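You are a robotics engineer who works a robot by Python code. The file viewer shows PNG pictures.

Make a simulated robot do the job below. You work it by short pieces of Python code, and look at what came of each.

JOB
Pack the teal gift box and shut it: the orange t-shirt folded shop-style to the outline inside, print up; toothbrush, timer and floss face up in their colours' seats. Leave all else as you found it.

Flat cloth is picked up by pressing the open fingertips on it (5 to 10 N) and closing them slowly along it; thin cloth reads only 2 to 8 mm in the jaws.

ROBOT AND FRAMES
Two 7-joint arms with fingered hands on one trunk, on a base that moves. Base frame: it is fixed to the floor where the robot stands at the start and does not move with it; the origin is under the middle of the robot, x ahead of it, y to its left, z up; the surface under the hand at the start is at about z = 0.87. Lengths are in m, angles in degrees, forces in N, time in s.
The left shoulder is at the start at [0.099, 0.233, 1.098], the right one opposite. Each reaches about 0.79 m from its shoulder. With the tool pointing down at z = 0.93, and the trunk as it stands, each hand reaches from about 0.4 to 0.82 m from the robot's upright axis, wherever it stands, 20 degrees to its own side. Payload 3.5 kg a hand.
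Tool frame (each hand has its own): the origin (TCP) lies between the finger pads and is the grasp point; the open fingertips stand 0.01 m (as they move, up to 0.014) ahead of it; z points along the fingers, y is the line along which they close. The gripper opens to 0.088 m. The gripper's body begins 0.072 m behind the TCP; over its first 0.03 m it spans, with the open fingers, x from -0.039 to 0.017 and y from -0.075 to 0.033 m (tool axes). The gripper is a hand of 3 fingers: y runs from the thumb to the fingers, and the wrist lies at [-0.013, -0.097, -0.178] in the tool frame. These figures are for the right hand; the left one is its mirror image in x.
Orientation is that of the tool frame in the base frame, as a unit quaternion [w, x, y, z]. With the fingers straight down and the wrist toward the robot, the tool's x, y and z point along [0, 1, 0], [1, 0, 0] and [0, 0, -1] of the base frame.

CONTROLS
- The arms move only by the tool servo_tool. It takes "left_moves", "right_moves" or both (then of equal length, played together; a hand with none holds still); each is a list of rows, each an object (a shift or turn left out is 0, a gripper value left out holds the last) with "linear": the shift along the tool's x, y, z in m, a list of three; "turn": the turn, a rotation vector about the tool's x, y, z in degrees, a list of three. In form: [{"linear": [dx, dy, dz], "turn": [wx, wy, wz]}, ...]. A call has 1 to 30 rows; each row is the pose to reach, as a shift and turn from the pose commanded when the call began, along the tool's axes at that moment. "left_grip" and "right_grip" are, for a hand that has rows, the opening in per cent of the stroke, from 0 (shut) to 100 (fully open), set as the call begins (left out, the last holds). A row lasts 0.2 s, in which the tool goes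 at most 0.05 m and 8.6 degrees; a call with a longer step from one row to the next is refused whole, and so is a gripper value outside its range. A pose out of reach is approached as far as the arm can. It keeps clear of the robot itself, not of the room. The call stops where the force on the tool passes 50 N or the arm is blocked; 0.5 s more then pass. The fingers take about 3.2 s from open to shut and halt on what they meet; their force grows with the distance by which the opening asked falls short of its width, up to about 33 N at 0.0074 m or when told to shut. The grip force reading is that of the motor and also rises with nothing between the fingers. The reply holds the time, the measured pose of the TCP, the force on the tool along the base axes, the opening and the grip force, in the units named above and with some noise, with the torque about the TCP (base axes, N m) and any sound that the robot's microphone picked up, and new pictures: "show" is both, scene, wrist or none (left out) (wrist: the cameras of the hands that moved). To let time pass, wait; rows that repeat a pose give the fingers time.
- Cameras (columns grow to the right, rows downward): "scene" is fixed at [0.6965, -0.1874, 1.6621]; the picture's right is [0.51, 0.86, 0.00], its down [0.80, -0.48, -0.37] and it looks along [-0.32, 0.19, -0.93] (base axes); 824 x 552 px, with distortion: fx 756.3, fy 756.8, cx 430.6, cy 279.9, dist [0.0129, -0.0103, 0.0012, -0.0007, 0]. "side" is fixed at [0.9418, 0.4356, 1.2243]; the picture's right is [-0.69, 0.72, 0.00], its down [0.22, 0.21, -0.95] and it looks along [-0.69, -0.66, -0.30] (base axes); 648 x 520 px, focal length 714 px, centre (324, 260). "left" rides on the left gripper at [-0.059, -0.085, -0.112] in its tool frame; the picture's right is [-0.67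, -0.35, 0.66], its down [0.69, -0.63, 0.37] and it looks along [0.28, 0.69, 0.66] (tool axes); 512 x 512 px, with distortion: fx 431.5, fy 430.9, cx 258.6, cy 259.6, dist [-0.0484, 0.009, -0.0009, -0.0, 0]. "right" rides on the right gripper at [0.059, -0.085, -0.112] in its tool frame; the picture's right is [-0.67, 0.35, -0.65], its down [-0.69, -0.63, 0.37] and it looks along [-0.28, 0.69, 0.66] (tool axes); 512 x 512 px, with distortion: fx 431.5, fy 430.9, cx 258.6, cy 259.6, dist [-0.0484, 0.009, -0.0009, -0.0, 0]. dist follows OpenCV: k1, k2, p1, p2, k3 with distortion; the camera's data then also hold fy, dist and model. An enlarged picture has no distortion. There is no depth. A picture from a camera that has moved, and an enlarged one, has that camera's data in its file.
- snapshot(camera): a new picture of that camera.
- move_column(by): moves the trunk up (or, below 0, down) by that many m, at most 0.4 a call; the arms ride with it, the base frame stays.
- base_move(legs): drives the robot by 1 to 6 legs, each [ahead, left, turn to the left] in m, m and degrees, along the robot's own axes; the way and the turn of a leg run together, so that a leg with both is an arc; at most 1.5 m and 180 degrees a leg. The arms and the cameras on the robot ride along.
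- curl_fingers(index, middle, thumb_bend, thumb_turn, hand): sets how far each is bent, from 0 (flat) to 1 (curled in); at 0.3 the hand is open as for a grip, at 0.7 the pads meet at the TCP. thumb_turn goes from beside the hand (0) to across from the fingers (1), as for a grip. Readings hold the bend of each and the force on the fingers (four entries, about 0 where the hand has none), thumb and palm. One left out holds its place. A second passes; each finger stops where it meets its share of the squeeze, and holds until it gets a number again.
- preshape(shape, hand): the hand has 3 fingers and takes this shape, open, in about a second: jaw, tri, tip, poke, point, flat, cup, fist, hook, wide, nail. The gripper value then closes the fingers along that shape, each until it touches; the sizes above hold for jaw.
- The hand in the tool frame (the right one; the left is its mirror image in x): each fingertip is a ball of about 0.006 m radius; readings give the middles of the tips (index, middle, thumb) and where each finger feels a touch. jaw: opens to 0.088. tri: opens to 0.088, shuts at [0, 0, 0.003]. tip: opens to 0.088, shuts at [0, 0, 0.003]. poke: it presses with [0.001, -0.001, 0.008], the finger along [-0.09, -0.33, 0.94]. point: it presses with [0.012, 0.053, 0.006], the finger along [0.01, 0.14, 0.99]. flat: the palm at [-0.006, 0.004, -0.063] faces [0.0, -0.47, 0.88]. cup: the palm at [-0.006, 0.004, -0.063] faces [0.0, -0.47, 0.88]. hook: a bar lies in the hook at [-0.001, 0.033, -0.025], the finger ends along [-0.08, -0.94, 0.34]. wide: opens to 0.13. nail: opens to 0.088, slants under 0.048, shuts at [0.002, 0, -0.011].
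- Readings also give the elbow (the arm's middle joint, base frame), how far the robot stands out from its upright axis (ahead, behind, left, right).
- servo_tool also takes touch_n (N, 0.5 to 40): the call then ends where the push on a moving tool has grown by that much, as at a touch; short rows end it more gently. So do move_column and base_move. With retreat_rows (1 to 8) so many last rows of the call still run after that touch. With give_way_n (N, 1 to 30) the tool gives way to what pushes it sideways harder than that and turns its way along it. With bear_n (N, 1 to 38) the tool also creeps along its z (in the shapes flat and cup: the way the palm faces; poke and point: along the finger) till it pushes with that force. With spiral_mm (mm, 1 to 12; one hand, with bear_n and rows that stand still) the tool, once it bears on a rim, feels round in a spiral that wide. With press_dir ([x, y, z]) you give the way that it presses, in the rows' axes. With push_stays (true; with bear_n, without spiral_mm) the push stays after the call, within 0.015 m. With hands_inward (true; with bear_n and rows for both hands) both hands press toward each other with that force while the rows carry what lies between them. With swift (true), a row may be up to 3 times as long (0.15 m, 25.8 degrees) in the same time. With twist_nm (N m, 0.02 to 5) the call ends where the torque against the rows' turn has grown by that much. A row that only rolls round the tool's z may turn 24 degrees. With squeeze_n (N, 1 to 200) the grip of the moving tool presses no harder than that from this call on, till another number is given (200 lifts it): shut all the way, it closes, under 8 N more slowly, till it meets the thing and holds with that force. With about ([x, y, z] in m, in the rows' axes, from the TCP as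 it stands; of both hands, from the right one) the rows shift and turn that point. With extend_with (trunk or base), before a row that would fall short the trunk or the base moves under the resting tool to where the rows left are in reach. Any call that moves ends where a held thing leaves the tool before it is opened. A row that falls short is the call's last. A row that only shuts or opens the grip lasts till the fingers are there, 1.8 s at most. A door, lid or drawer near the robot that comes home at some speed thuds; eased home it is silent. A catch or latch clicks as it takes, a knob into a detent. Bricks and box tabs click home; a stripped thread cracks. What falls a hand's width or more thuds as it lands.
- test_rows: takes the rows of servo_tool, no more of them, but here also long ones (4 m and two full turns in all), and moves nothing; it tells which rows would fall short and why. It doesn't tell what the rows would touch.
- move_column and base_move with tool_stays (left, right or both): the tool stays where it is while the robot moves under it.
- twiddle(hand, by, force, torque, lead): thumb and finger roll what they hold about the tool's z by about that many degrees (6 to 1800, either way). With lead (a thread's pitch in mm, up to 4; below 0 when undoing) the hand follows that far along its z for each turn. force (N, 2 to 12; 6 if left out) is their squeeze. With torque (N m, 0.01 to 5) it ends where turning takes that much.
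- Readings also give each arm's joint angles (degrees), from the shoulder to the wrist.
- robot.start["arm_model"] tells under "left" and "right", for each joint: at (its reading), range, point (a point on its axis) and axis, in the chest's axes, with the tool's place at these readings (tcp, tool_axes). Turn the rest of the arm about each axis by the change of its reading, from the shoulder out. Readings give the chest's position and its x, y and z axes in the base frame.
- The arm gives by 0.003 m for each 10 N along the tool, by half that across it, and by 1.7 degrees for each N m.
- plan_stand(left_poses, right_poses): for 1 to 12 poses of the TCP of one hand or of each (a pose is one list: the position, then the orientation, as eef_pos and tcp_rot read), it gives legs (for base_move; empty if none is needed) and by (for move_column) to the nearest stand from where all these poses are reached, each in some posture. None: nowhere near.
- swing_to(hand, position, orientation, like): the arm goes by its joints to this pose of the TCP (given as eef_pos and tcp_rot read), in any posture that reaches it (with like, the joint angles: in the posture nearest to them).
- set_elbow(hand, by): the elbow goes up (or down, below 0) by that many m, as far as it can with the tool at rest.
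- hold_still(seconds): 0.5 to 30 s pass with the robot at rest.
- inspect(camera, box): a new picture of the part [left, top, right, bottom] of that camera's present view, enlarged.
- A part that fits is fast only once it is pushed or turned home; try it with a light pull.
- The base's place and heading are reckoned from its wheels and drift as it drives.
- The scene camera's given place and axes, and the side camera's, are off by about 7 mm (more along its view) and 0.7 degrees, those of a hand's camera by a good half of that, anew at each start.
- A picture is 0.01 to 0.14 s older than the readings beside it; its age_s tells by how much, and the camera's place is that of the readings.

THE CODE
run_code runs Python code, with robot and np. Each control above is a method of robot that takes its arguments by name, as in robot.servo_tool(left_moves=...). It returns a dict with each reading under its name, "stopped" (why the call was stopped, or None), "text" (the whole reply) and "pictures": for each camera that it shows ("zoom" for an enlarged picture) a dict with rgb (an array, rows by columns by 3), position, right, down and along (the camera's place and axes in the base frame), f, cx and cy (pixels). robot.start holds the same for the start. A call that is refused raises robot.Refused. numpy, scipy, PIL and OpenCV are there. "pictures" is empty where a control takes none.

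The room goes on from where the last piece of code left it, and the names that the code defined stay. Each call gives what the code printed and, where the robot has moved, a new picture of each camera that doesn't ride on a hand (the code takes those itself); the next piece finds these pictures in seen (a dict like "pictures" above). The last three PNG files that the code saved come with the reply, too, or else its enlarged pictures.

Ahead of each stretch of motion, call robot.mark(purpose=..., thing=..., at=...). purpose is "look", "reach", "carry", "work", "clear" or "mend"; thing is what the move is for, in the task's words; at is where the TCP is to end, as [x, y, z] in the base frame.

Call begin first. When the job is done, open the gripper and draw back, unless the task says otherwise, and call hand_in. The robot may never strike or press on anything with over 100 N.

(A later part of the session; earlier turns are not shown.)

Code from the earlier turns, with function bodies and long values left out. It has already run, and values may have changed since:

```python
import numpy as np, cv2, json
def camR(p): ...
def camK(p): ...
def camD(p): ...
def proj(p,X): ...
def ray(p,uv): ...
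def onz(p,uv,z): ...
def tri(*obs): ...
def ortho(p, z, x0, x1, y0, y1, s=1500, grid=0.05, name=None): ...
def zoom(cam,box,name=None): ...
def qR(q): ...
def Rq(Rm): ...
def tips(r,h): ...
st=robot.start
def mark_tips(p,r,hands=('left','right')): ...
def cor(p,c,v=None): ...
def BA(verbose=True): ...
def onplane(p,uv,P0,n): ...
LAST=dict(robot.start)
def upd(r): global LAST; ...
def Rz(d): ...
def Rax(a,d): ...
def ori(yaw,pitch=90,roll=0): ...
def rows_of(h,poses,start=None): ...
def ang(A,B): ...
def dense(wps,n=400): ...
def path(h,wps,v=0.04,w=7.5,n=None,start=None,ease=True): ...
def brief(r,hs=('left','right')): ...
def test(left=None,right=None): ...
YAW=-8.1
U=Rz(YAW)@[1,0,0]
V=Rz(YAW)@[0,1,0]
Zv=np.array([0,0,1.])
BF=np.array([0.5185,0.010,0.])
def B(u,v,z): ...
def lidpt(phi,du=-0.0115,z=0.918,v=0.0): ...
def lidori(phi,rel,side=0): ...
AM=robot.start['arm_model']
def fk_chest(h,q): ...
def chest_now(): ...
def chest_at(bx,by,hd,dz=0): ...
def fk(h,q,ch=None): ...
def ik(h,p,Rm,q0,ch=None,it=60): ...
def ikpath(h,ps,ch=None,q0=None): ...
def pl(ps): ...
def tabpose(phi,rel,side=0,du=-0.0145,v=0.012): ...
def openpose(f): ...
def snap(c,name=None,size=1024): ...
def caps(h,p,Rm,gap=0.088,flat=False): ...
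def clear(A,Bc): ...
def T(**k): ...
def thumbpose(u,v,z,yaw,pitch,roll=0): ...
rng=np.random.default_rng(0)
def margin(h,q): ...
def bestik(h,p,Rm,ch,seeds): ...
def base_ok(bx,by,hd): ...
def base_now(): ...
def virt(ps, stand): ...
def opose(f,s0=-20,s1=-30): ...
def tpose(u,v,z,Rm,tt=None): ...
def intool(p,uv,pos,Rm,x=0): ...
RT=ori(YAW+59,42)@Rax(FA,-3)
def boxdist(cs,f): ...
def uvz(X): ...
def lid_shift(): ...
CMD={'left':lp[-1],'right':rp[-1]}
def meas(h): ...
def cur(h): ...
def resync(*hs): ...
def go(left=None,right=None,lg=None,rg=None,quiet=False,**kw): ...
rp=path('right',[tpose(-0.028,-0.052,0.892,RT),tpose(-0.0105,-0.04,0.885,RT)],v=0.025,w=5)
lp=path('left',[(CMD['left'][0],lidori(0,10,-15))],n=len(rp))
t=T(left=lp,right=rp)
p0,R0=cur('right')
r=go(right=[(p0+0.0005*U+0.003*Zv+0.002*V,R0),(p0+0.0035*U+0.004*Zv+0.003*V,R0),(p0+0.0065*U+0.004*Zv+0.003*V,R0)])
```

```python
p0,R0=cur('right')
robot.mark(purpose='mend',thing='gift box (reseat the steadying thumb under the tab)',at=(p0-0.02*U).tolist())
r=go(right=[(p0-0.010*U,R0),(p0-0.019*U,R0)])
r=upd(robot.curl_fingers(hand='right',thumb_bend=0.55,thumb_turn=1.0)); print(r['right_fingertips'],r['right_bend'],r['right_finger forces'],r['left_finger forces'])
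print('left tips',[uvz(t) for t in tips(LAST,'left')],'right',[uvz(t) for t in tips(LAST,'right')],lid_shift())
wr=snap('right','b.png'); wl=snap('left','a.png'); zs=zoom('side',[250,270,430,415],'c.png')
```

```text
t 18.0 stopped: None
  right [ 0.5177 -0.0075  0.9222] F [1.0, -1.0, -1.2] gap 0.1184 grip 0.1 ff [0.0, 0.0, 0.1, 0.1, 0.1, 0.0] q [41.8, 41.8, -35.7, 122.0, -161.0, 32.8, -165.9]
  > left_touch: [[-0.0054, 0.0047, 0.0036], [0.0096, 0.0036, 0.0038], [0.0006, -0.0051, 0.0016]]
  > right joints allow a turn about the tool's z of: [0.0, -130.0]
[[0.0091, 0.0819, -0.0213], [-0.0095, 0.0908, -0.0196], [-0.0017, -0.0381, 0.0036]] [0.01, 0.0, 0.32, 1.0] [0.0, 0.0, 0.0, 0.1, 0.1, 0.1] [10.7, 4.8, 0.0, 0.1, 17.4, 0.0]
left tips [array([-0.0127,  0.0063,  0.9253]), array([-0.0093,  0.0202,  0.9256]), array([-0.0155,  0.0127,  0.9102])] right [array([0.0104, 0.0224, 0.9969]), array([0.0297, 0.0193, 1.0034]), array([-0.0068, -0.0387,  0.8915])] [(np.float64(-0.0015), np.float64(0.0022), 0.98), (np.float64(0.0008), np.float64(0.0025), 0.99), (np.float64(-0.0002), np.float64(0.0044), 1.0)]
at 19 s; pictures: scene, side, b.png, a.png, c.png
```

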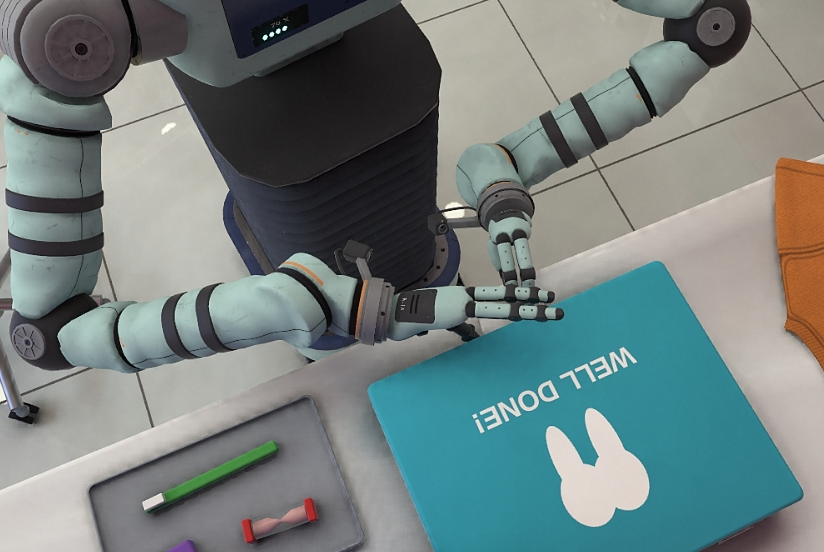

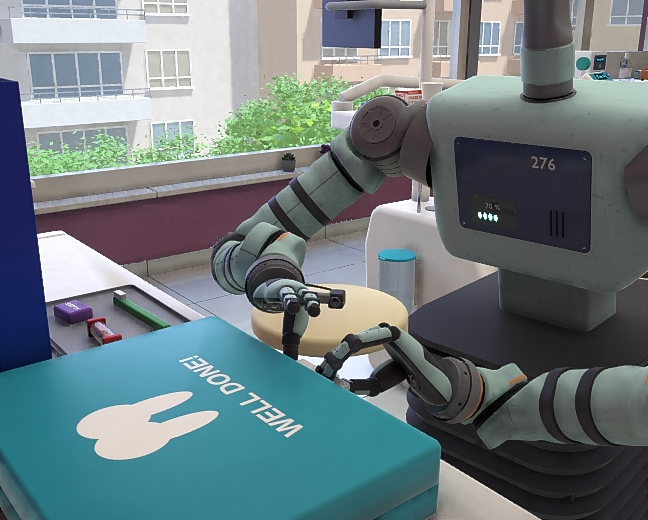

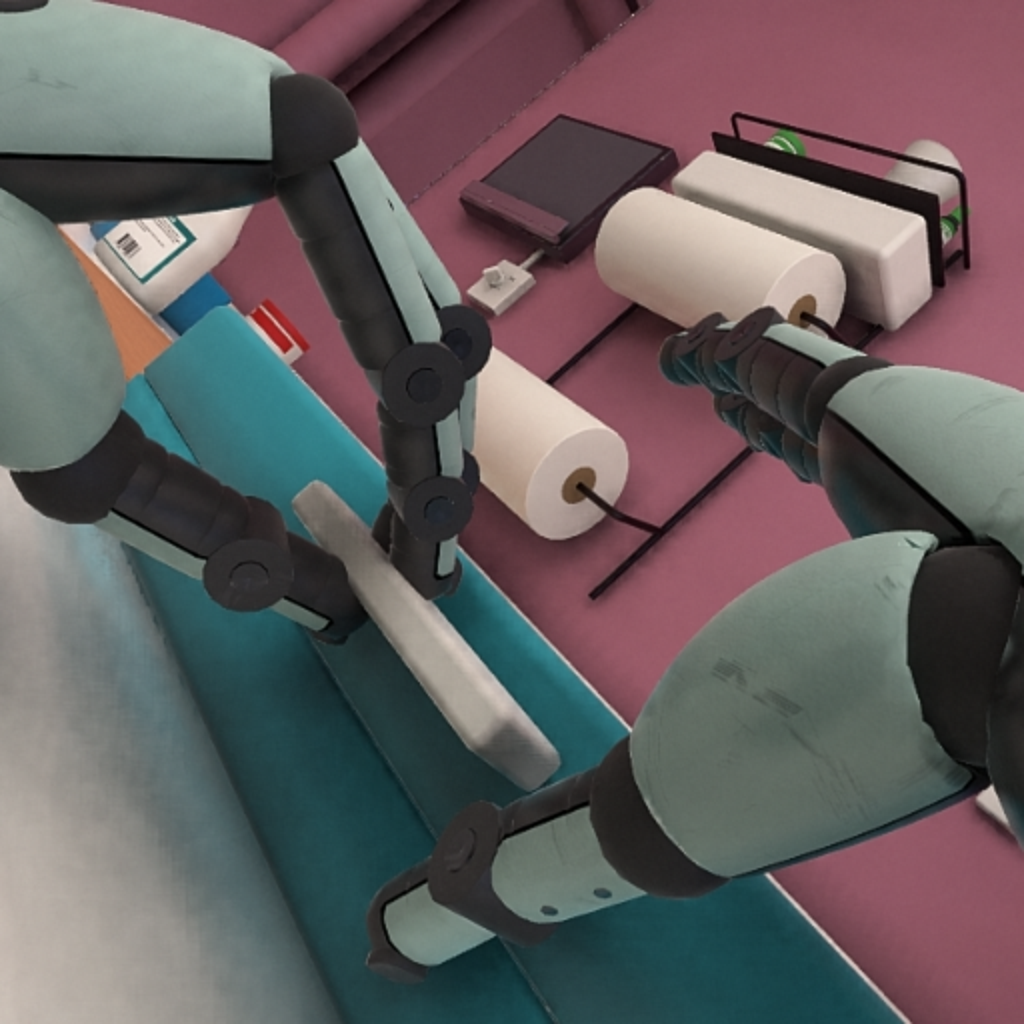

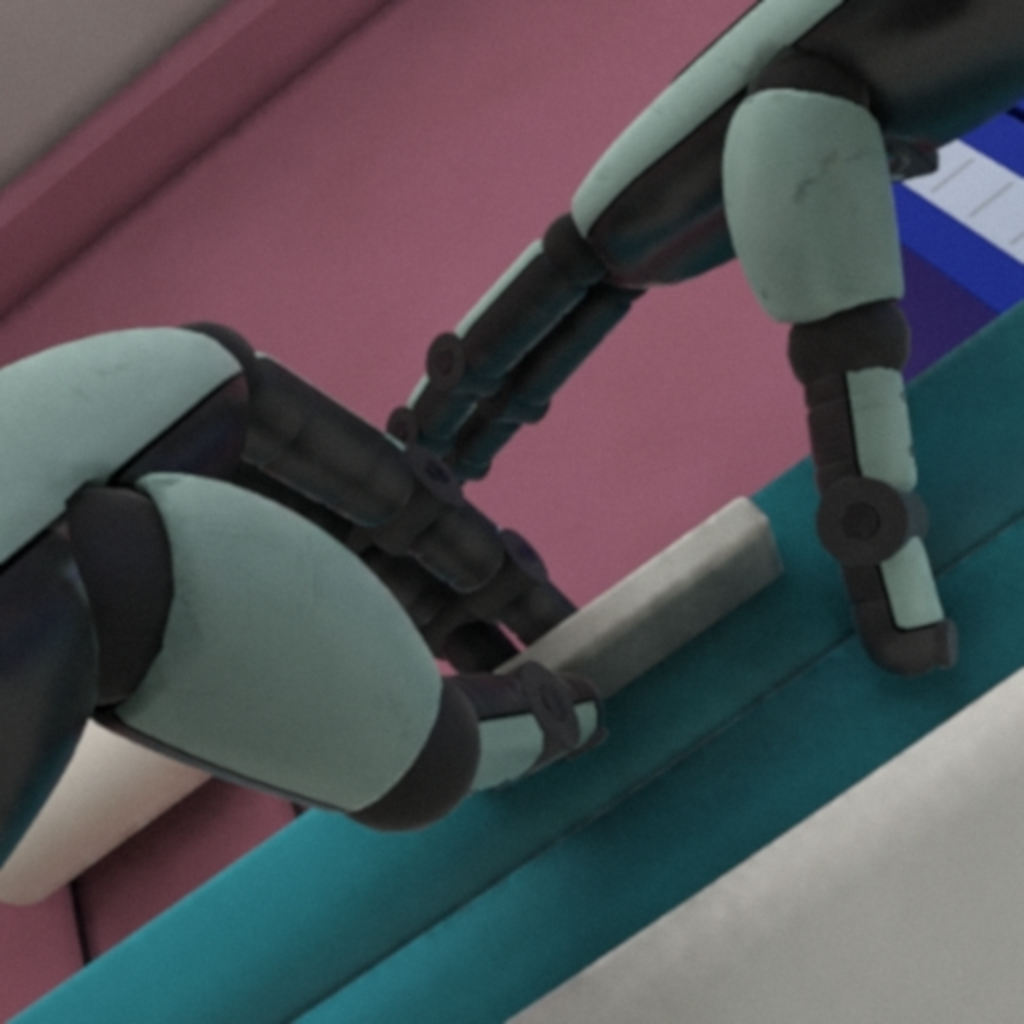

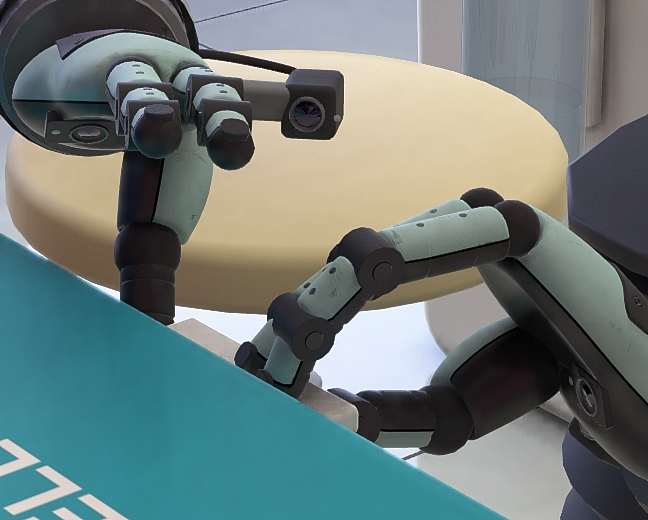

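```python
p0,R0=cur('right'); th=uvz(tips(LAST,'right')[2]); off=p0-meas('right')[0]
def RTH(u,v,z): return (meas0+ (u-th[0])*U+(v-th[1])*V+(z-th[2])*Zv,R0)
meas0=meas('right')[0]
rp=[RTH(-0.010,-0.030,0.887),RTH(-0.009,-0.019,0.8835),RTH(-0.004,-0.016,0.883),RTH(0.001,-0.016,0.883),RTH(0.003,-0.017,0.882),RTH(0.004,-0.018,0.881),RTH(0.004,-0.019,0.880),RTH(0.004,-0.019,0.880)]
pl0,Rl0=cur('left')
lp=[(pl0+dz*Zv+0.08*dz*U,Rl0) for dz in (0,0,0,0,0.003,0.007,0.011,0.014)]
t=T(left=lp,right=rp); print(t)
if t.startswith('every'):
    robot.mark(purpose='work',thing='gift box lid (lift the tab, thumb holds the lower half)',at=lp[-1][0].tolist())
    r=go(left=lp,right=rp)
    print(LAST['right_fingertips'],'left tips',[uvz(t) for t in tips(LAST,'left')],'right',[uvz(t) for t in tips(LAST,'right')],lid_shift())
    wr=snap('right','b.png'); wl=snap('left','a.png')
```

```text
every row is in reach
t 21.3 stopped: None
  left [0.5054 0.0249 0.9322] F [3.2, 1.6, -3.4] gap 0.004 grip 18.3 ff [9.0, 3.9, 0.1, 0.0, 17.0, 0.0] q [76.5, 45.2, -100.0, 120.2, -27.7, -109.8, 151.8]
  right [0.5302 0.0106 0.9129] F [-6.2, 0.4, 5.3] gap 0.1126 grip 4.3 ff [0.0, 0.0, 0.1, 0.1, 8.9, 0.0] q [44.0, 38.3, -37.8, 117.4, -162.2, 32.2, -166.2]
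  > left_touch: [[-0.0054, 0.0027, 0.0041], [0.0093, 0.0035, 0.0033], [0.0, -0.0055, 0.0013]]
  > right_touch: [-, -, [0.0037, -0.0477, 0.0054]]
  > left joints allow a turn about the tool's z of: [190.0, -110.0]
  > right joints allow a turn about the tool's z of: [0.0, -130.0]
[[0.0091, 0.0819, -0.0213], [-0.0095, 0.0908, -0.0196], [0.003, -0.0451, 0.0034]] left tips [array([-0.0121,  0.0065,  0.9386]), array([-0.009 ,  0.021 ,  0.9391]), array([-0.0147,  0.0128,  0.9227])] right [array([0.0205, 0.0424, 0.9874]), array([0.0399, 0.0392, 0.9938]), array([-0.0037, -0.0209,  0.8771])] [(np.float64(-0.0026), np.float64(0.0069), 0.98), (np.float64(0.0021), np.float64(0.0051), 0.97), (np.float64(0.0012), np.float64(0.0087), 1.0)]
at 21 s; pictures: scene, side, b.png, a.png
```

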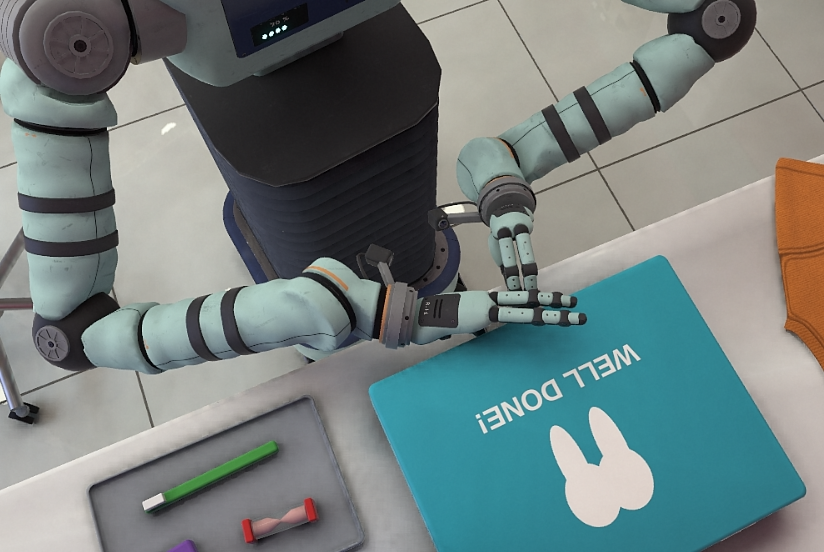

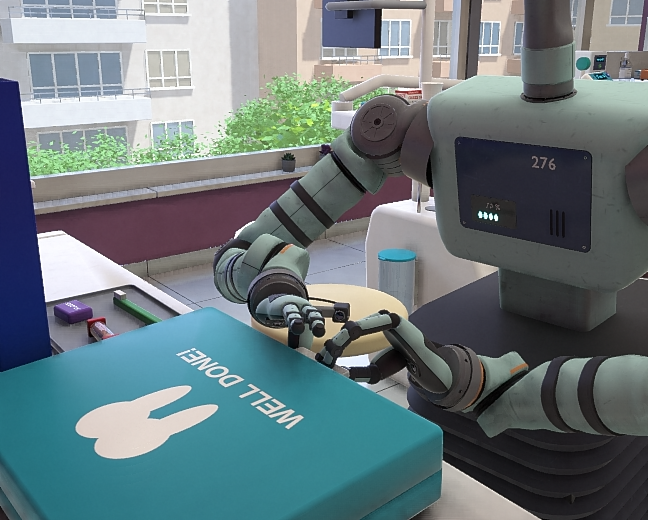

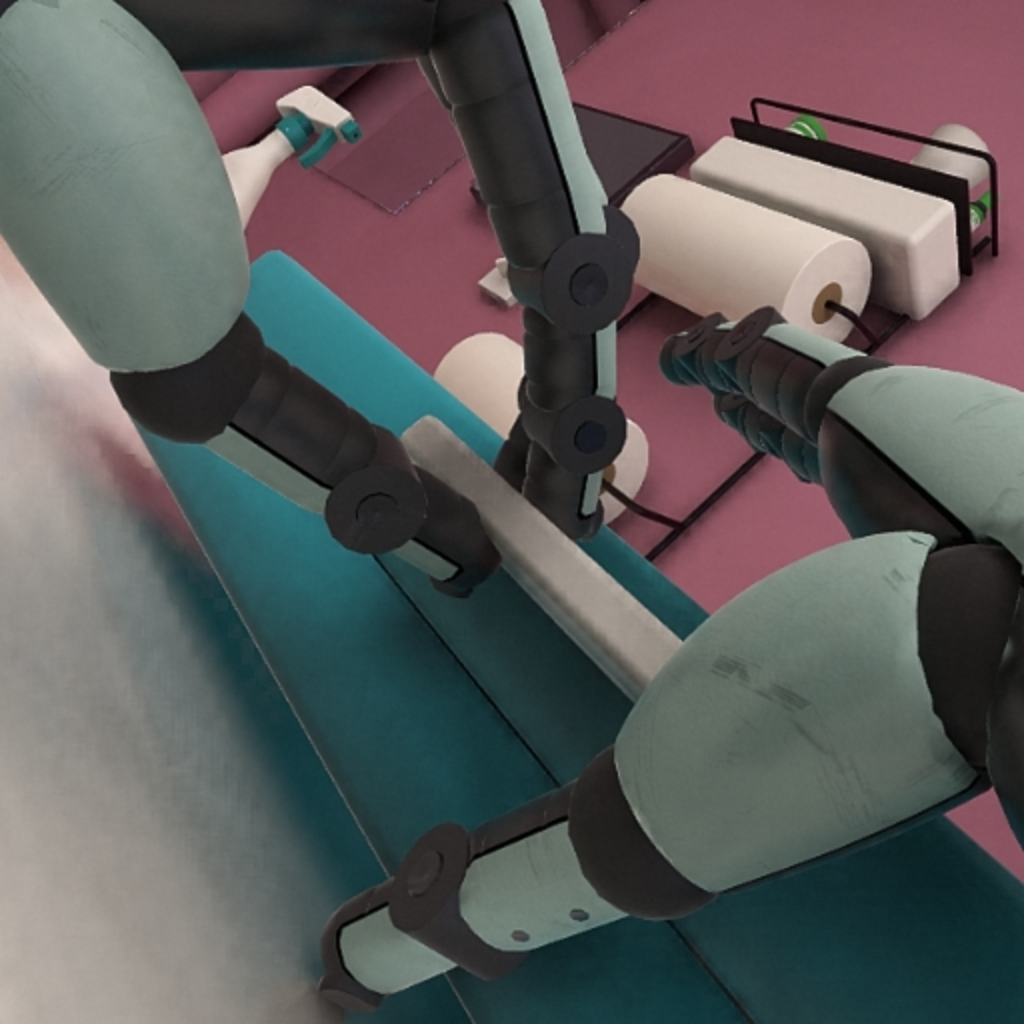

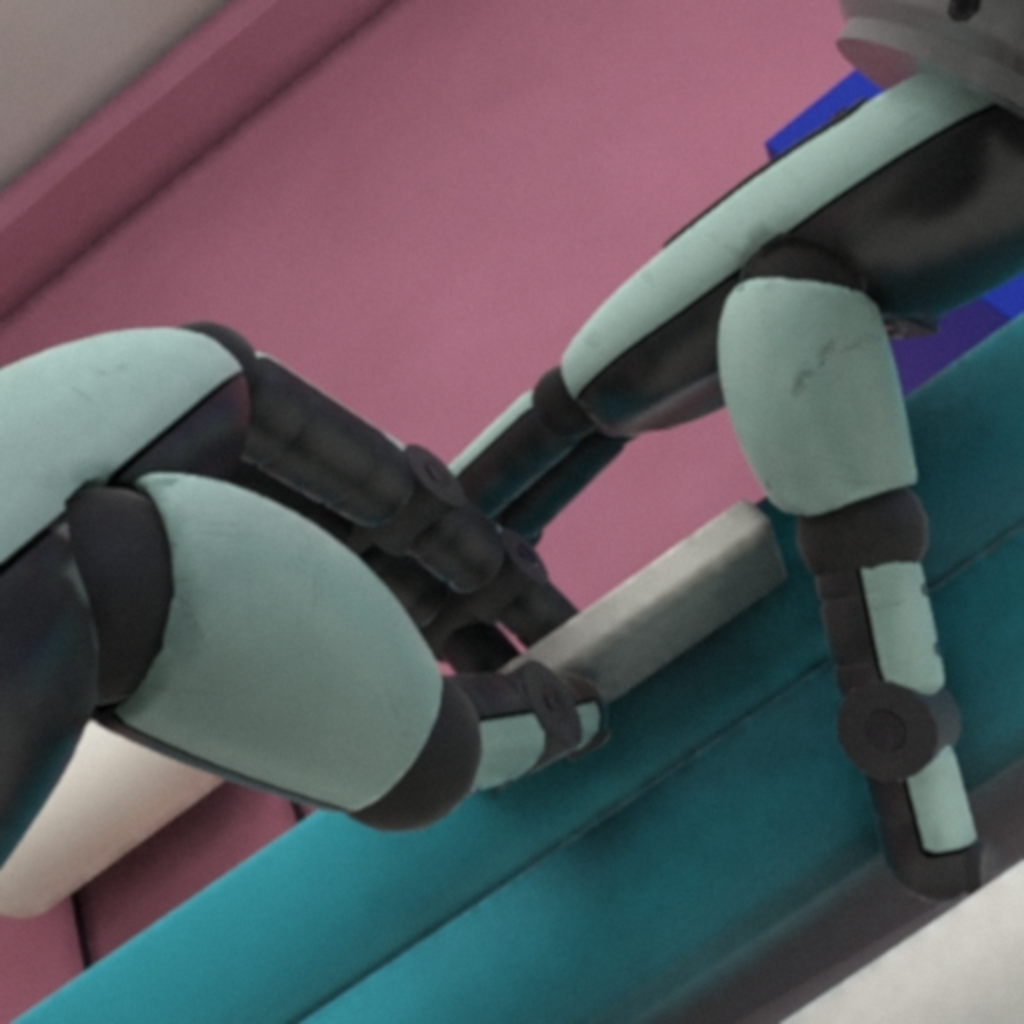

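```python
zs=zoom('right',[170,270,330,430],'a.png')
TH=np.array([0,-0.19,0.982]); TH0=np.array([0,-0.05,0.0014])
def thumbR(head,tp,roll): return ori(YAW+head,tp-11)@Rax(TH,roll)
def allik(h,p,Rm,n=60,ch=None):
    rg=np.array(AM[h]['range']); out=[]
    for i in range(n):
        q0=np.r_[np.array([60,45,-60,115])+rng.normal(0,1,4)*[30,20,30,8],rng.uniform(rg[4:,0],rg[4:,1])]
        q,e=ik(h,p,Rm,np.clip(q0,rg[:,0]+3,rg[:,1]-3),ch)
        if e<1e-3: out.append(q)
    return out
for head,tp,roll in ((25,22,0),(25,22,45),(15,22,50)):
    Rm=thumbR(head,tp,roll); p=B(-0.006,0.01,0.887)-Rm@TH0
    print(head,tp,roll,'wrist',uvz(p+Rm@[-0.013,-0.097,-0.178]),'cam',uvz(p+Rm@[0.059,-0.085,-0.112]),'fingers',uvz(p+Rm@[0,0.05,0.003]),uvz(p+Rm@[0,0.087,-0.02]))
    sol=allik('right',p,Rm)
    for sgn in (1,-1):
        ss=sorted([q for q in sol if q[5]*sgn>0],key=lambda q:-margin('right',q))[:4]
        for q in ss: print('    ',q.round(0),round(margin('right',q)),'elbow',fk('right',q)[2][3].round(2))
print('down pose, other sheet')
sol=allik('right',np.array([0.55,-0.2,0.95]),ori(0,90))
for q in sorted([q for q in sol if q[5]<0],key=lambda q:-margin('right',q))[:4]: print('    ',q.round(0),round(margin('right',q)),'elbow',fk('right',q)[2][3].round(2))
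```

```text
25 22 0 wrist [-0.1682 -0.08    0.8751] cam [-0.1379  0.0136  0.8743] fingers [0.0127 0.0187 0.9849] [-0.0013  0.0122  1.0256]
     [  29.   13.  -44.  111.   85.   44. -103.] 33 elbow [ 0.19 -0.27  0.8 ]
     [  28.   12.  -43.  111.   84.   43. -103.] 33 elbow [ 0.18 -0.27  0.79]
     [  31.   15.  -46.  111.   85.   48. -104.] 33 elbow [ 0.2  -0.28  0.8 ]
     [  34.   18.  -49.  111.   86.   54. -105.] 33 elbow [ 0.21 -0.3   0.81]
     [ 57.  32. -74. 112. -42. -88. 124.] 32 elbow [ 0.31 -0.33  0.9 ]
     [ 59.  32. -76. 112. -39. -91. 127.] 32 elbow [ 0.32 -0.33  0.91]
     [ 62.  33. -79. 112. -37. -94. 129.] 32 elbow [ 0.33 -0.33  0.92]
     [ 63.  33. -80. 112. -36. -96. 130.] 32 elbow [ 0.33 -0.33  0.92]
25 22 45 wrist [-0.189  -0.0229  0.8884] cam [-0.1276  0.0429  0.9282] fingers [ 0.0324 -0.0489  0.9581] [ 0.0247 -0.0775  0.9901]
     [  46.   15.  -61.  107.   75.  113. -101.] 37 elbow [ 0.26 -0.26  0.84]
     [  46.   15.  -61.  107.   75.  113. -101.] 37 elbow [ 0.27 -0.26  0.84]
     [  50.   17.  -65.  107.   74.  121. -103.] 37 elbow [ 0.29 -0.27  0.85]
     [  51.   17.  -65.  107.   74.  121. -103.] 37 elbow [ 0.29 -0.27  0.85]
     [ 36.   8. -52. 106. -48. -96. 141.] 31 elbow [ 0.22 -0.24  0.81]
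     [ 36.   8. -51. 106. -48. -96. 141.] 31 elbow [ 0.22 -0.24  0.81]
     [  39.   10.  -55.  106.  -42. -102.  145.] 27 elbow [ 0.23 -0.25  0.82]
     [  40.   11.  -55.  106.  -42. -102.  145.] 27 elbow [ 0.24 -0.25  0.82]
15 22 50 wrist [-0.1918  0.0152  0.8924] cam [-0.1173  0.0638  0.9347] fingers [ 0.0208 -0.0609  0.9522] [ 0.008  -0.0897  0.9823]
     [  47.    7.  -59.  100.   61.  130. -111.] 30 elbow [ 0.26 -0.22  0.83]
     [  45.    6.  -58.  100.   61.  127. -110.] 29 elbow [ 0.26 -0.22  0.83]
     [  42.    4.  -55.  100.   61.  120. -107.] 27 elbow [ 0.24 -0.21  0.82]
     [  36.   -1.  -50.   99.   61.  108. -102.] 22 elbow [ 0.21 -0.19  0.81]
     [  36.   -1.  -50.   99.  -49. -109.  148.] 22 elbow [ 0.21 -0.19  0.81]
     [  35.   -2.  -49.   99.  -51. -107.  147.] 21 elbow [ 0.2  -0.19  0.8 ]
     [  38.    1.  -52.  100.  -44. -113.  151.] 21 elbow [ 0.22 -0.2   0.81]
     [  40.    2.  -53.  100.  -41. -116.  152.] 20 elbow [ 0.23 -0.2   0.81]
down pose, other sheet
     [  60.   50.  -23.  115.   90. -126.   94.] 29 elbow [ 0.31 -0.42  0.98]
     [  61.   50.  -24.  115.   90. -126.   94.] 29 elbow [ 0.31 -0.42  0.98]
     [  62.   54.  -27.  115.   90. -121.   94.] 29 elbow [ 0.31 -0.43  1.  ]
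     [  71.   64.  -42.  116.   90. -106.   94.] 28 elbow [ 0.31 -0.45  1.05]
at 21 s; pictures: a.png
```

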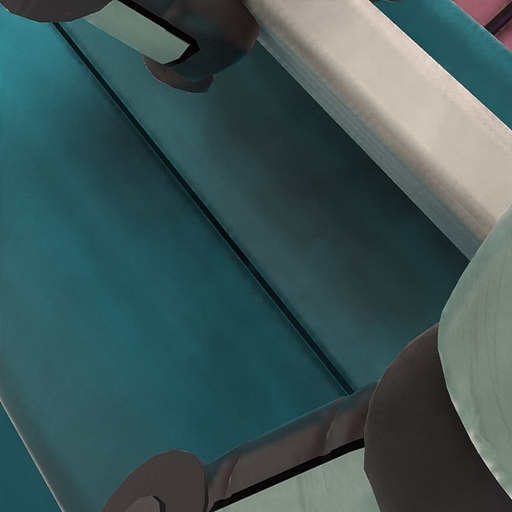

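```python
def caps(h,p,Rm,gap=0.088,flat=False):
    m=np.array([1,1,1]) if h=='right' else np.array([-1,1,1]); g=gap/2+0.006; a=np.clip((gap-0.019)/0.069,-0.3,1)
    lerp=lambda A,Bq: np.array(A)*(1-a)+np.array(Bq)*a
    th=[((0,-g,0.002),.0065),(lerp((0,-.024,-.015),(0,-.0454,-.016)),.009),(lerp((0,-.029,-.043),(0,-.039,-.042)),.010),((0.003,-0.034,-0.075),.016)]
    ix=[((0.005,g,0.003),.0065),(lerp((.006,.026,-.004),(.006,.0435,-.010)),.008),(lerp((.007,.041,-.023),(.007,.037,-.031)),.009),((0.009,0.024,-0.068),.009)]
    mi=[((-0.009,g,0.003),.0065),(lerp((-.011,.026,-.004),(-.012,.047,-.009)),.008),(lerp((-.014,.043,-.023),(-.015,.043,-.03)),.009),((-0.012,0.026,-0.068),.009)]
    if flat:
        ix=[((0.009,.082,-.021),.007),((0.009,0.024,-0.068),.009)]; mi=[((-0.0095,.091,-.02),.007),((-0.012,0.026,-0.068),.009)]
    pa=[((-0.002,0.008,-0.078),.02),((-0.008,-0.04,-0.115),.024),((-0.012,-0.07,-0.145),.038),((-0.013,-0.097,-0.178),.042)]
    ca=[((0.059,-0.085,-0.112),.014),((0.063,-0.095,-0.122),.017),((0.02,-0.075,-0.145),.008)]
    out=[]
    for nm,ch in (('thumb',th),('index',ix),('middle',mi),('palm',pa),('cam',ca)):
        for (A,ra),(Bq,rb) in zip(ch[:-1],ch[1:]):
            for t in np.linspace(0,1,5): out.append((nm,p+Rm@(m*(np.array(A)*(1-t)+t*np.array(Bq))),ra*(1-t)+t*rb))
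    return out
CE=0.453-BF@U   # counter edge in u
def counterdist(cs):
    best=(9,'')
    for nm,p,r_ in cs:
        u,v,z=uvz(p); d=np.hypot(max(CE-u,0),max(z-0.87,0))-r_; best=min(best,(round(d,4),nm))
    return best
def straddle(u,v,z,pitch=18,yaw=0):
    Rm=ori(YAW+yaw,pitch,90); return (B(u,v,z),Rm)
def widthgrip(u,v,z,lean=18,yaw=0):
    return (B(u,v,z),Rax(V,-lean)@ori(YAW+90+yaw,90))
for pitch in (15,20,25):
    S=straddle(-0.010,-0.015,0.886,pitch,0); G=widthgrip(-0.012,0,0.918)
    cl=caps('left',*S); cr=caps('right',*G,gap=.07)
    print(pitch,'tips',[uvz(S[0]+S[1]@np.array(t)) for t in st['left_fingertips']],counterdist(cl),clear(cl,cr))
    p0,R0=cur('left')
    ps=path('left',[(B(-0.055,0.013,0.922),R0),(B(-0.06,0.0,0.925),ori(YAW-8,pitch,50)),straddle(-0.035,-0.015,0.895,pitch),S])
    o=ikpath('left',ps); print(len(ps),o[-1][0].round(0),o[-1][1],fk('left',o[-1][0])[2][3],T(left=ps))
for lean in (10,18,25):
    G=widthgrip(-0.012,0,0.918,lean)
    ps=path('right',[(B(-0.04,-0.06,0.97),ori(YAW+70,60)),widthgrip(-0.025,-0.01,0.98,lean),G]); o=ikpath('right',ps)
    print(lean,len(ps),o[-1][0].round(0),T(right=ps))
```

```text
15 tips [array([-0.0089, -0.0644,  0.8811]), array([-0.0043, -0.0647,  0.8939]), array([-0.0086,  0.0347,  0.8851])] (np.float64(0.0039), 'index') [(('middle', 'thumb'), np.float64(0.011)), (('thumb', 'index'), np.float64(0.012)), (('thumb', 'middle'), np.float64(0.02))]
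16 [ 121.   35. -135.  125.   -6.  -80.   90.] 0.0002615421601936618 [0.3848 0.2604 1.191 ] every row is in reach
20 tips [array([-0.0094, -0.0644,  0.881 ]), array([-0.0036, -0.0647,  0.8934]), array([-0.0087,  0.0347,  0.885 ])] (np.float64(0.0038), 'index') [(('middle', 'thumb'), np.float64(0.01)), (('thumb', 'index'), np.float64(0.011)), (('thumb', 'middle'), np.float64(0.019))]
15 [ 124.   35. -136.  125.   -6.  -74.   92.] 0.0002993748531090134 [0.3795 0.2591 1.2069] every row is in reach
25 tips [array([-0.0098, -0.0644,  0.8809]), array([-0.003 , -0.0647,  0.8928]), array([-0.0088,  0.0347,  0.8849])] (np.float64(0.0037), 'index') [(('middle', 'thumb'), np.float64(0.009)), (('thumb', 'index'), np.float64(0.009)), (('thumb', 'middle'), np.float64(0.019))]
16 [ 127.   36. -136.  125.   -7.  -66.   93.] 0.0002807424174013448 [0.3739 0.2588 1.2211] every row is in reach
10 12 [ 139.   41. -131.  109.  -85.    4. -170.] right hand would fall short: row 7, 8, 9, 10, 11, 12 (row 7: joint 7 at its end (1 is at the shoulder); short by 0.005 m and 3.0 degrees; another posture of the arm reaches the last pose; with extend_with the robot looks for a place from which the rows are in reach)
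18 12 [ 140.   40. -131.  109.  -92.    6. -167.] right hand would fall short: row 9, 10 (row 9: joint 7 at its end (1 is at the shoulder); short by 0.01 m and 6.0 degrees; another posture of the arm reaches the last pose; with extend_with the robot looks for a place from which the rows are in reach)
25 12 [ 122.   49. -108.  114. -127.   32. -163.] every row is in reach
at 21 s; pictures: scene, side
```

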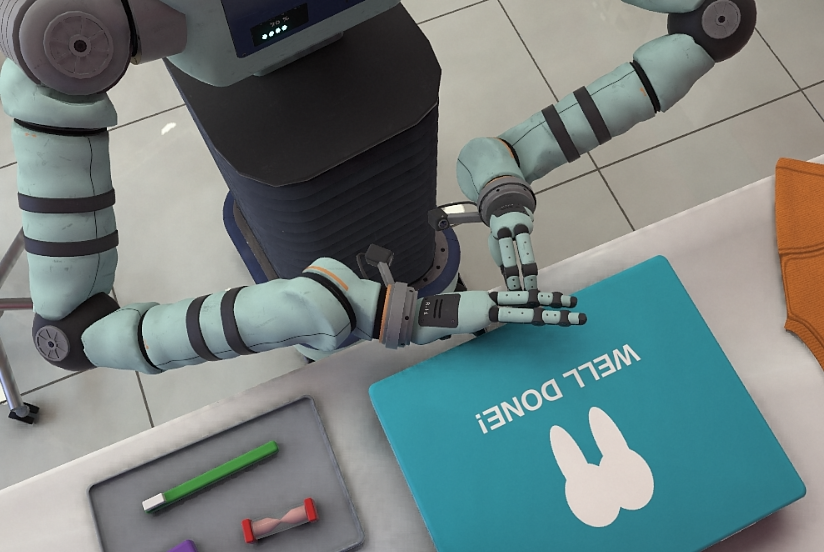

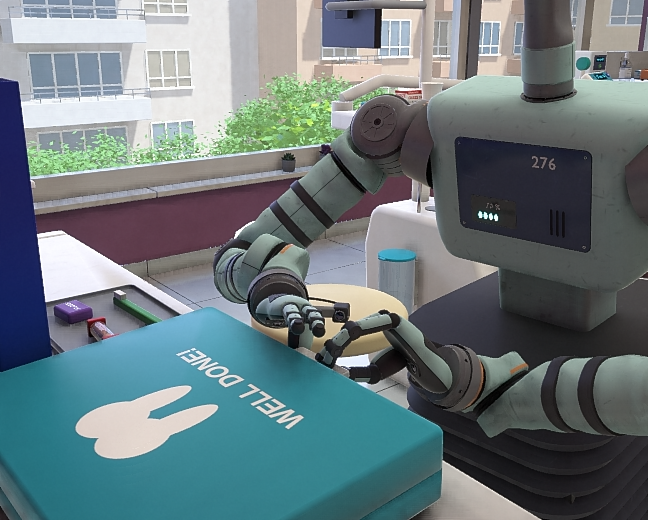

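```python
p0,R0=cur('right')
W=widthgrip(-0.035,-0.05,0.995,28)
rp=[(p0-0.012*U-0.003*V+0.002*Zv,R0)]
rp+=path('right',[(p0-0.03*U-0.035*V+0.025*Zv,R0@Rax([1,0,0],5)),W],start=rp[0],v=0.03,w=7)
pl0,Rl0=cur('left')
dz=[0,0,-0.003,-0.007,-0.011,-0.0135,-0.014]+[-0.014]*20
lp=[(pl0+d*Zv+0.08*d*U,Rl0) for d in dz[:len(rp)]]
t=T(left=lp,right=rp); print(len(rp),t)
for a,b in zip(lp,rp):
    cs=caps('right',*b,gap=.08,flat=True); print(clear(caps('left',*a,gap=.006),cs)[0],boxdist(cs,0),counterdist(cs))
if t.startswith('every'):
    robot.mark(purpose='mend',thing='gift box (set it flat, right hand goes above the tab)',at=W[0].tolist())
    r=go(left=lp,right=rp)
    r=upd(robot.preshape(shape='tip',hand='right')); print(r['right_fingertips'],r['right_bend'],r['right_finger_gap'])
    zs=zoom('side',[200,180,450,400],'c.png'); wr=snap('right','b.png'); print(lid_shift())
```

```text
12 every row is in reach
(('index', 'index'), np.float64(0.002)) 0.006 (np.float64(0.0007), 'thumb')
(('index', 'index'), np.float64(0.005)) 0.013 (np.float64(0.0089), 'thumb')
(('index', 'index'), np.float64(0.019)) 0.025 (np.float64(0.0251), 'thumb')
(('index', 'index'), np.float64(0.028)) 0.028 (np.float64(0.04), 'thumb')
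(('middle', 'index'), np.float64(0.036)) 0.03 (np.float64(0.0541), 'thumb')
(('middle', 'index'), np.float64(0.042)) 0.033 (np.float64(0.0676), 'thumb')
(('middle', 'index'), np.float64(0.045)) 0.039 (np.float64(0.0803), 'thumb')
(('middle', 'index'), np.float64(0.045)) 0.046 (np.float64(0.0917), 'thumb')
(('middle', 'index'), np.float64(0.044)) 0.053 (np.float64(0.1017), 'thumb')
(('middle', 'index'), np.float64(0.04)) 0.059 (np.float64(0.1099), 'thumb')
(('middle', 'index'), np.float64(0.036)) 0.062 (np.float64(0.115), 'thumb')
(('middle', 'index'), np.float64(0.033)) 0.064 (np.float64(0.1167), 'thumb')
t 24.2 stopped: None
  left [0.5039 0.0254 0.9191] F [-0.5, 1.5, 2.2] gap 0.0042 grip 18.5 ff [10.2, 5.3, 0.1, 0.0, 16.7, 0.0] q [75.1, 44.4, -100.6, 118.6, -29.2, -110.3, 152.7]
  right [ 0.4777 -0.0347  0.9956] F [-1.1, 0.3, 0.0] gap 0.1142 grip 0.1 ff [0.0, 0.0, 0.1, 0.0, 0.1, 0.1] q [134.4, 63.2, -108.6, 126.3, -115.7, 34.8, -172.9]
  > left_touch: [[-0.0056, 0.0034, 0.0038], [0.0086, 0.0043, 0.0044], [-0.0013, -0.0052, 0.001]]
  > left joints allow a turn about the tool's z of: [190.0, -110.0]
  > right joints allow a turn about the tool's z of: [360.0, 0.0]
[[0.0002, 0.0502, 0.0012], [-0.0081, -0.001, -0.034], [0.0, -0.049, 0.0005]] [0.3, 0.89, 0.35, 0.99] 0.0768
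[(np.float64(-0.0038), np.float64(0.0043), 0.97), (np.float64(0.0014), np.float64(0.0046), 0.98), (np.float64(-0.0013), np.float64(0.0091), 0.99)]
at 25 s; pictures: scene, side, c.png, b.png
```

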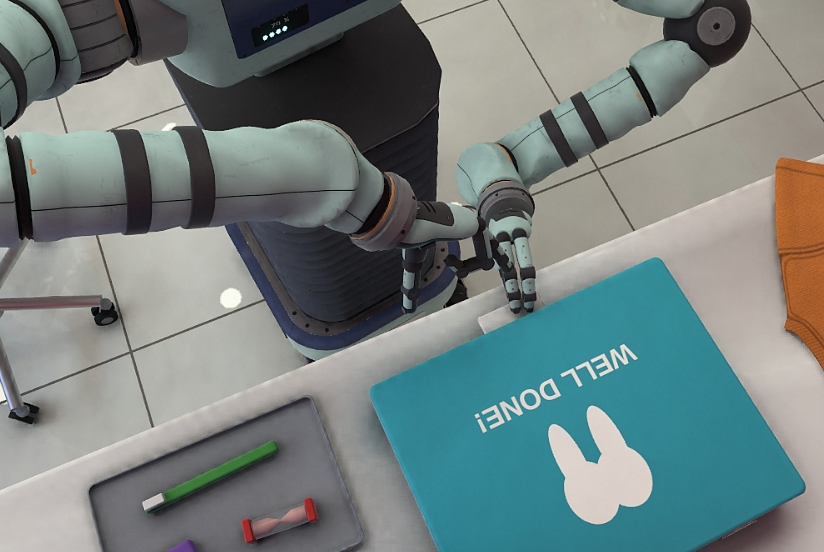

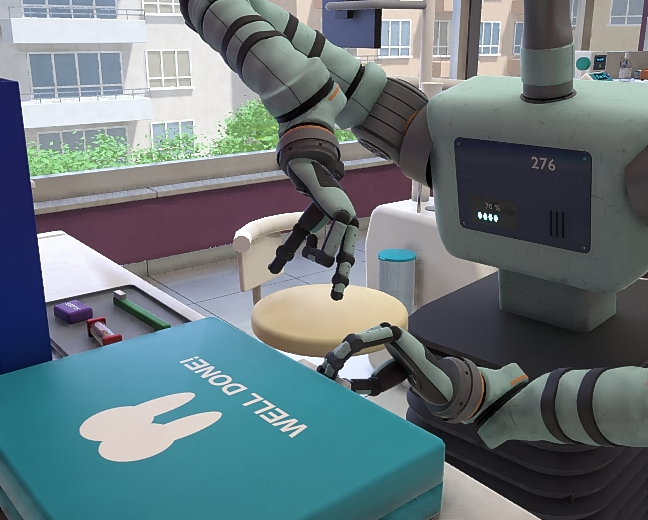

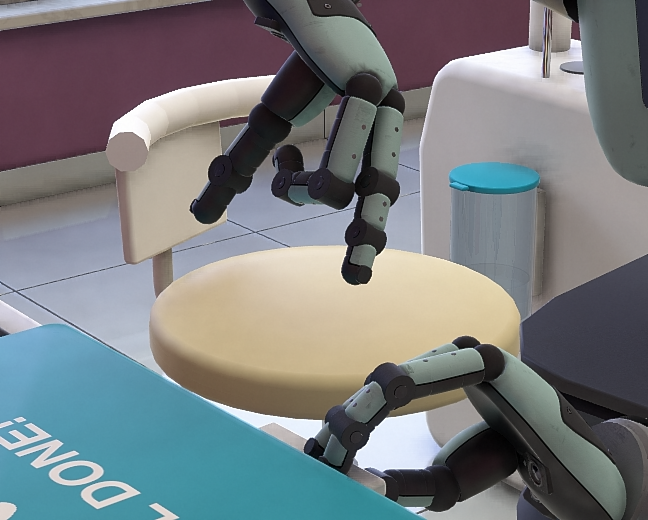

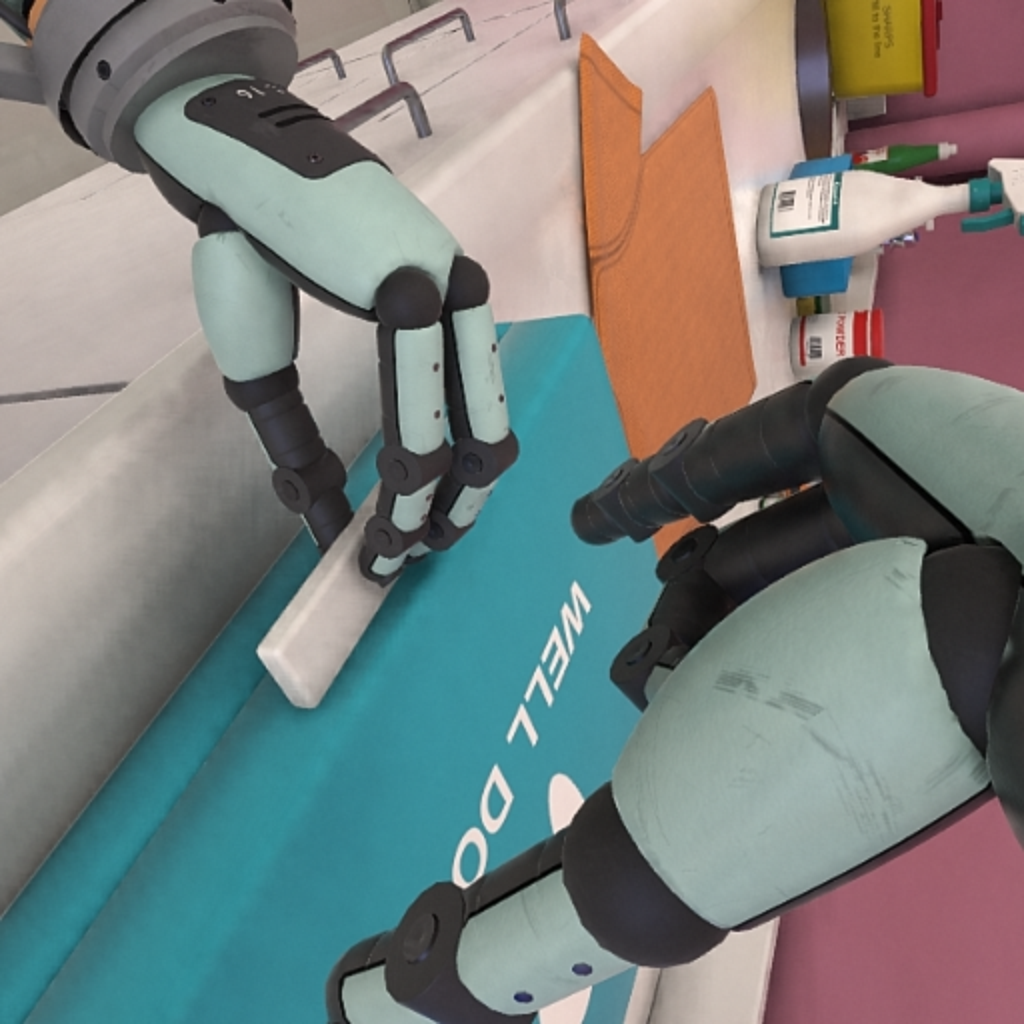

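```python
CU,CV,CYAW,BF0=U.copy(),V.copy(),YAW,BF.copy()
def rigid2d(A,Bq):
    A=np.array(A)[:,:2];Bq=np.array(Bq)[:,:2]; a=A-A.mean(0); b=Bq-Bq.mean(0)
    th=np.degrees(np.arctan2((a[:,0]*b[:,1]-a[:,1]*b[:,0]).sum(),(a*b).sum())); Rm=Rz(th)
    t=np.r_[Bq.mean(0),0]-Rm@np.r_[A.mean(0),0]; return th,t
def relocate_box():
    global U,V,YAW,BF
    sh=lid_shift_c(); A=[np.array([0.78-v/2500,0.14-u/2500,0]) for u,v in ((160,425),(520,475),(390,150))]
    th,t=rigid2d(A,[a+d for a,d in zip(A,sh)]); YAW=CYAW+th; U=Rz(YAW)@[1,0,0]; V=Rz(YAW)@[0,1,0]; BF=Rz(th)@BF0+t; print('box',YAW,BF)
def lid_shift_c(): return [a*U+b*V for a,b,_ in lid_shift()]
relocate_box()
def counterdist(cs):
    best=(9,'')
    for nm,p,r_ in cs:
        d=np.hypot(max(0.453-p@CU,0),max(p[2]-0.87,0))-r_; best=min(best,(round(d,4),nm))
    return best
print('tab corner',uvz(onz(wr,(258/2,652/2),0.92)),uvz(onz(wr,(300/2,706/2),0.92)))
p0,R0=cur('left')
SP=22; SY=3.5
S=straddle(-0.0135,-0.015,0.8865,SP,SY)
print([uvz(S[0]+S[1]@np.array(t)) for t in st['left_fingertips']])
lp=[(p0,R0),(p0-0.004*U,R0)]
lp+=path('left',[(B(-0.05,0.012,0.922),R0),(B(-0.06,0.0,0.925),ori(YAW-6,18,50)),straddle(-0.035,-0.015,0.895,SP,SY),S],start=lp[-1],v=0.025,w=7.8)
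print(len(lp),T(left=lp))
for i,a in enumerate(lp):
    g=min(0.088,0.005+0.0055*i); cs=caps('left',*a,gap=g); print(i,round(g,3),clear(cs,caps('right',*cur('right')))[0],boxdist(cs,0),counterdist(cs))
```

```text
box -5.980445320031054 [0.5177 0.0116 0.    ]
tab corner [-0.0247 -0.0374  0.92  ] [-0.0037 -0.0364  0.92  ]
[array([-0.01  , -0.0643,  0.8815]), array([-0.0038, -0.0642,  0.8936]), array([-0.0152,  0.0347,  0.8854])]
17 every row is in reach
0 0.005 (('index', 'index'), np.float64(0.013)) 0.001 (np.float64(0.0193), 'thumb')
1 0.01 (('index', 'index'), np.float64(0.013)) 0.004 (np.float64(0.0192), 'thumb')
2 0.016 (('index', 'index'), np.float64(0.014)) 0.017 (np.float64(0.0204), 'thumb')
3 0.022 (('index', 'index'), np.float64(0.025)) 0.037 (np.float64(0.0239), 'thumb')
4 0.027 (('middle', 'index'), np.float64(0.024)) 0.041 (np.float64(0.0252), 'thumb')
5 0.032 (('middle', 'index'), np.float64(0.022)) 0.044 (np.float64(0.0257), 'thumb')
6 0.038 (('middle', 'index'), np.float64(0.021)) 0.046 (np.float64(0.0256), 'thumb')
7 0.043 (('middle', 'index'), np.float64(0.022)) 0.047 (np.float64(0.0255), 'thumb')
8 0.049 (('middle', 'index'), np.float64(0.024)) 0.048 (np.float64(0.026), 'thumb')
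9 0.054 (('middle', 'index'), np.float64(0.028)) 0.048 (np.float64(0.0272), 'thumb')
10 0.06 (('middle', 'index'), np.float64(0.034)) 0.046 (np.float64(0.0282), 'thumb')
11 0.066 (('middle', 'index'), np.float64(0.042)) 0.042 (np.float64(0.0273), 'thumb')
12 0.071 (('middle', 'index'), np.float64(0.052)) 0.037 (np.float64(0.0252), 'thumb')
13 0.076 (('middle', 'index'), np.float64(0.062)) 0.03 (np.float64(0.0221), 'thumb')
14 0.082 (('middle', 'thumb'), np.float64(0.069)) 0.022 (np.float64(0.0161), 'index')
15 0.087 (('palm', 'index'), np.float64(0.065)) 0.006 (np.float64(0.0072), 'index')
16 0.088 (('palm', 'index'), np.float64(0.062)) -0.002 (np.float64(0.0042), 'index')
at 25 s; pictures: scene, side, 175_zoom.png
```

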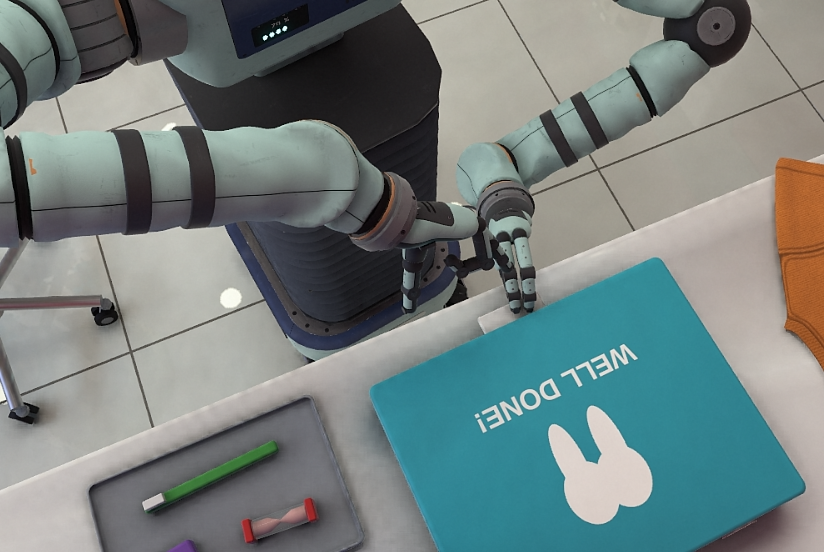

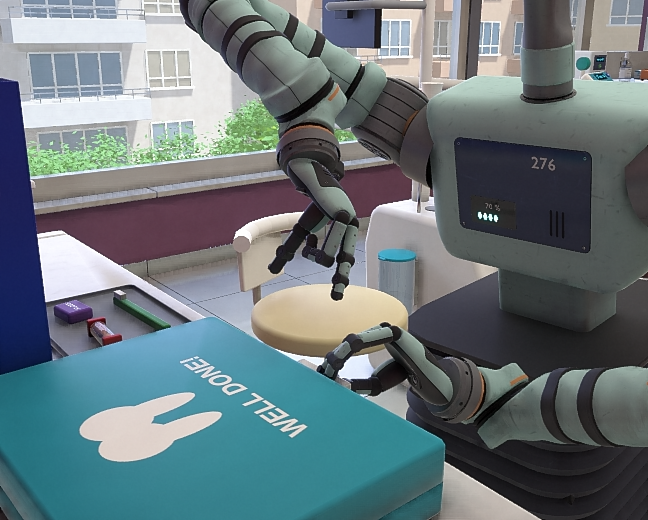

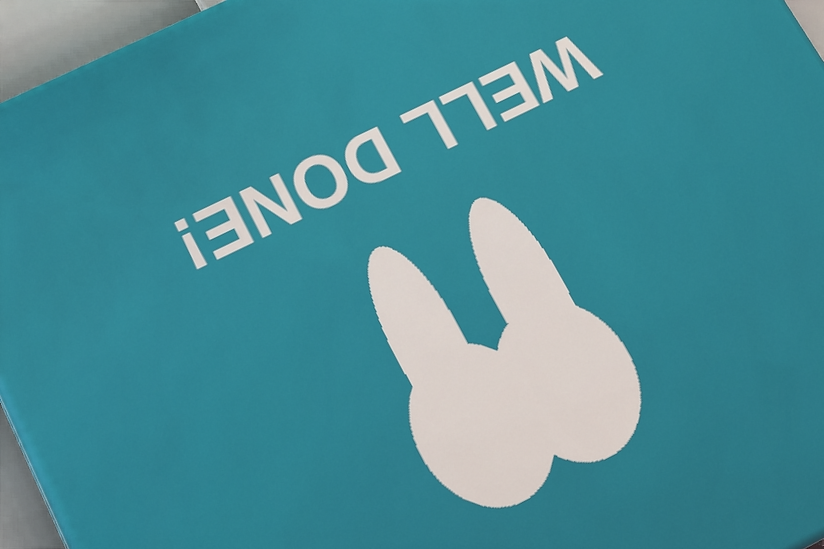

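```python
SY=-3.2
def straddle(u,v,z,pitch=SP,yaw=SY): return (B(u,v,z),ori(YAW+yaw,pitch,91))
S=straddle(-0.0165,-0.015,0.8858)
print([uvz(S[0]+S[1]@np.array(t)) for t in st['left_fingertips']])
lp=[(p0,R0),(p0-0.003*U,R0)]
lp+=path('left',[(B(-0.05,0.012,0.922),R0),(B(-0.06,0.0,0.925),ori(YAW-8,18,50)),straddle(-0.038,-0.015,0.895),S],start=lp[-1],v=0.025,w=7.8)
t=T(left=lp); print(len(lp),t)
if t.startswith('every'):
    robot.mark(purpose='reach',thing='gift box lower front wall (to steady it)',at=S[0].tolist())
    r=go(left=lp,lg=100,squeeze_n=200)
    print([uvz(x) for x in tips(LAST,'left')],LAST['right_fingertips'],LAST['right_finger_gap'])
    zt=cor(zoom('scene',[430,230,600,370],'a.png'),'scene'); wr=snap('right','b.png'); print(lid_shift())
```

```text
[array([-0.0191, -0.0642,  0.88  ]), array([-0.013 , -0.0651,  0.8921]), array([-0.0121,  0.0345,  0.8855])]
18 every row is in reach
t 34.9 stopped: None
  left [ 0.4989 -0.0014  0.8859] F [-0.8, 1.2, 3.0] gap 0.0851 grip 0.0 ff [0.0, 0.0, 0.1, 0.1, 0.0, 0.0] q [118.9, 42.1, -128.6, 127.8, -6.7, -66.4, 79.8]
  > left joints allow a turn about the tool's z of: [60.0, -170.0]
[array([-0.0198, -0.0627,  0.8793]), array([-0.0143, -0.0659,  0.8919]), array([-0.0141,  0.0343,  0.8865])] [[-0.0003, 0.0501, 0.0024], [-0.0084, -0.0025, -0.0388], [0.0, -0.0503, 0.0009]] 0.0825
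[(np.float64(-0.0037), np.float64(0.0044), 0.97), (np.float64(0.0015), np.float64(0.0046), 0.98), (np.float64(-0.001), np.float64(0.0091), 0.99)]
at 35 s; pictures: scene, side, a.png, b.png
```

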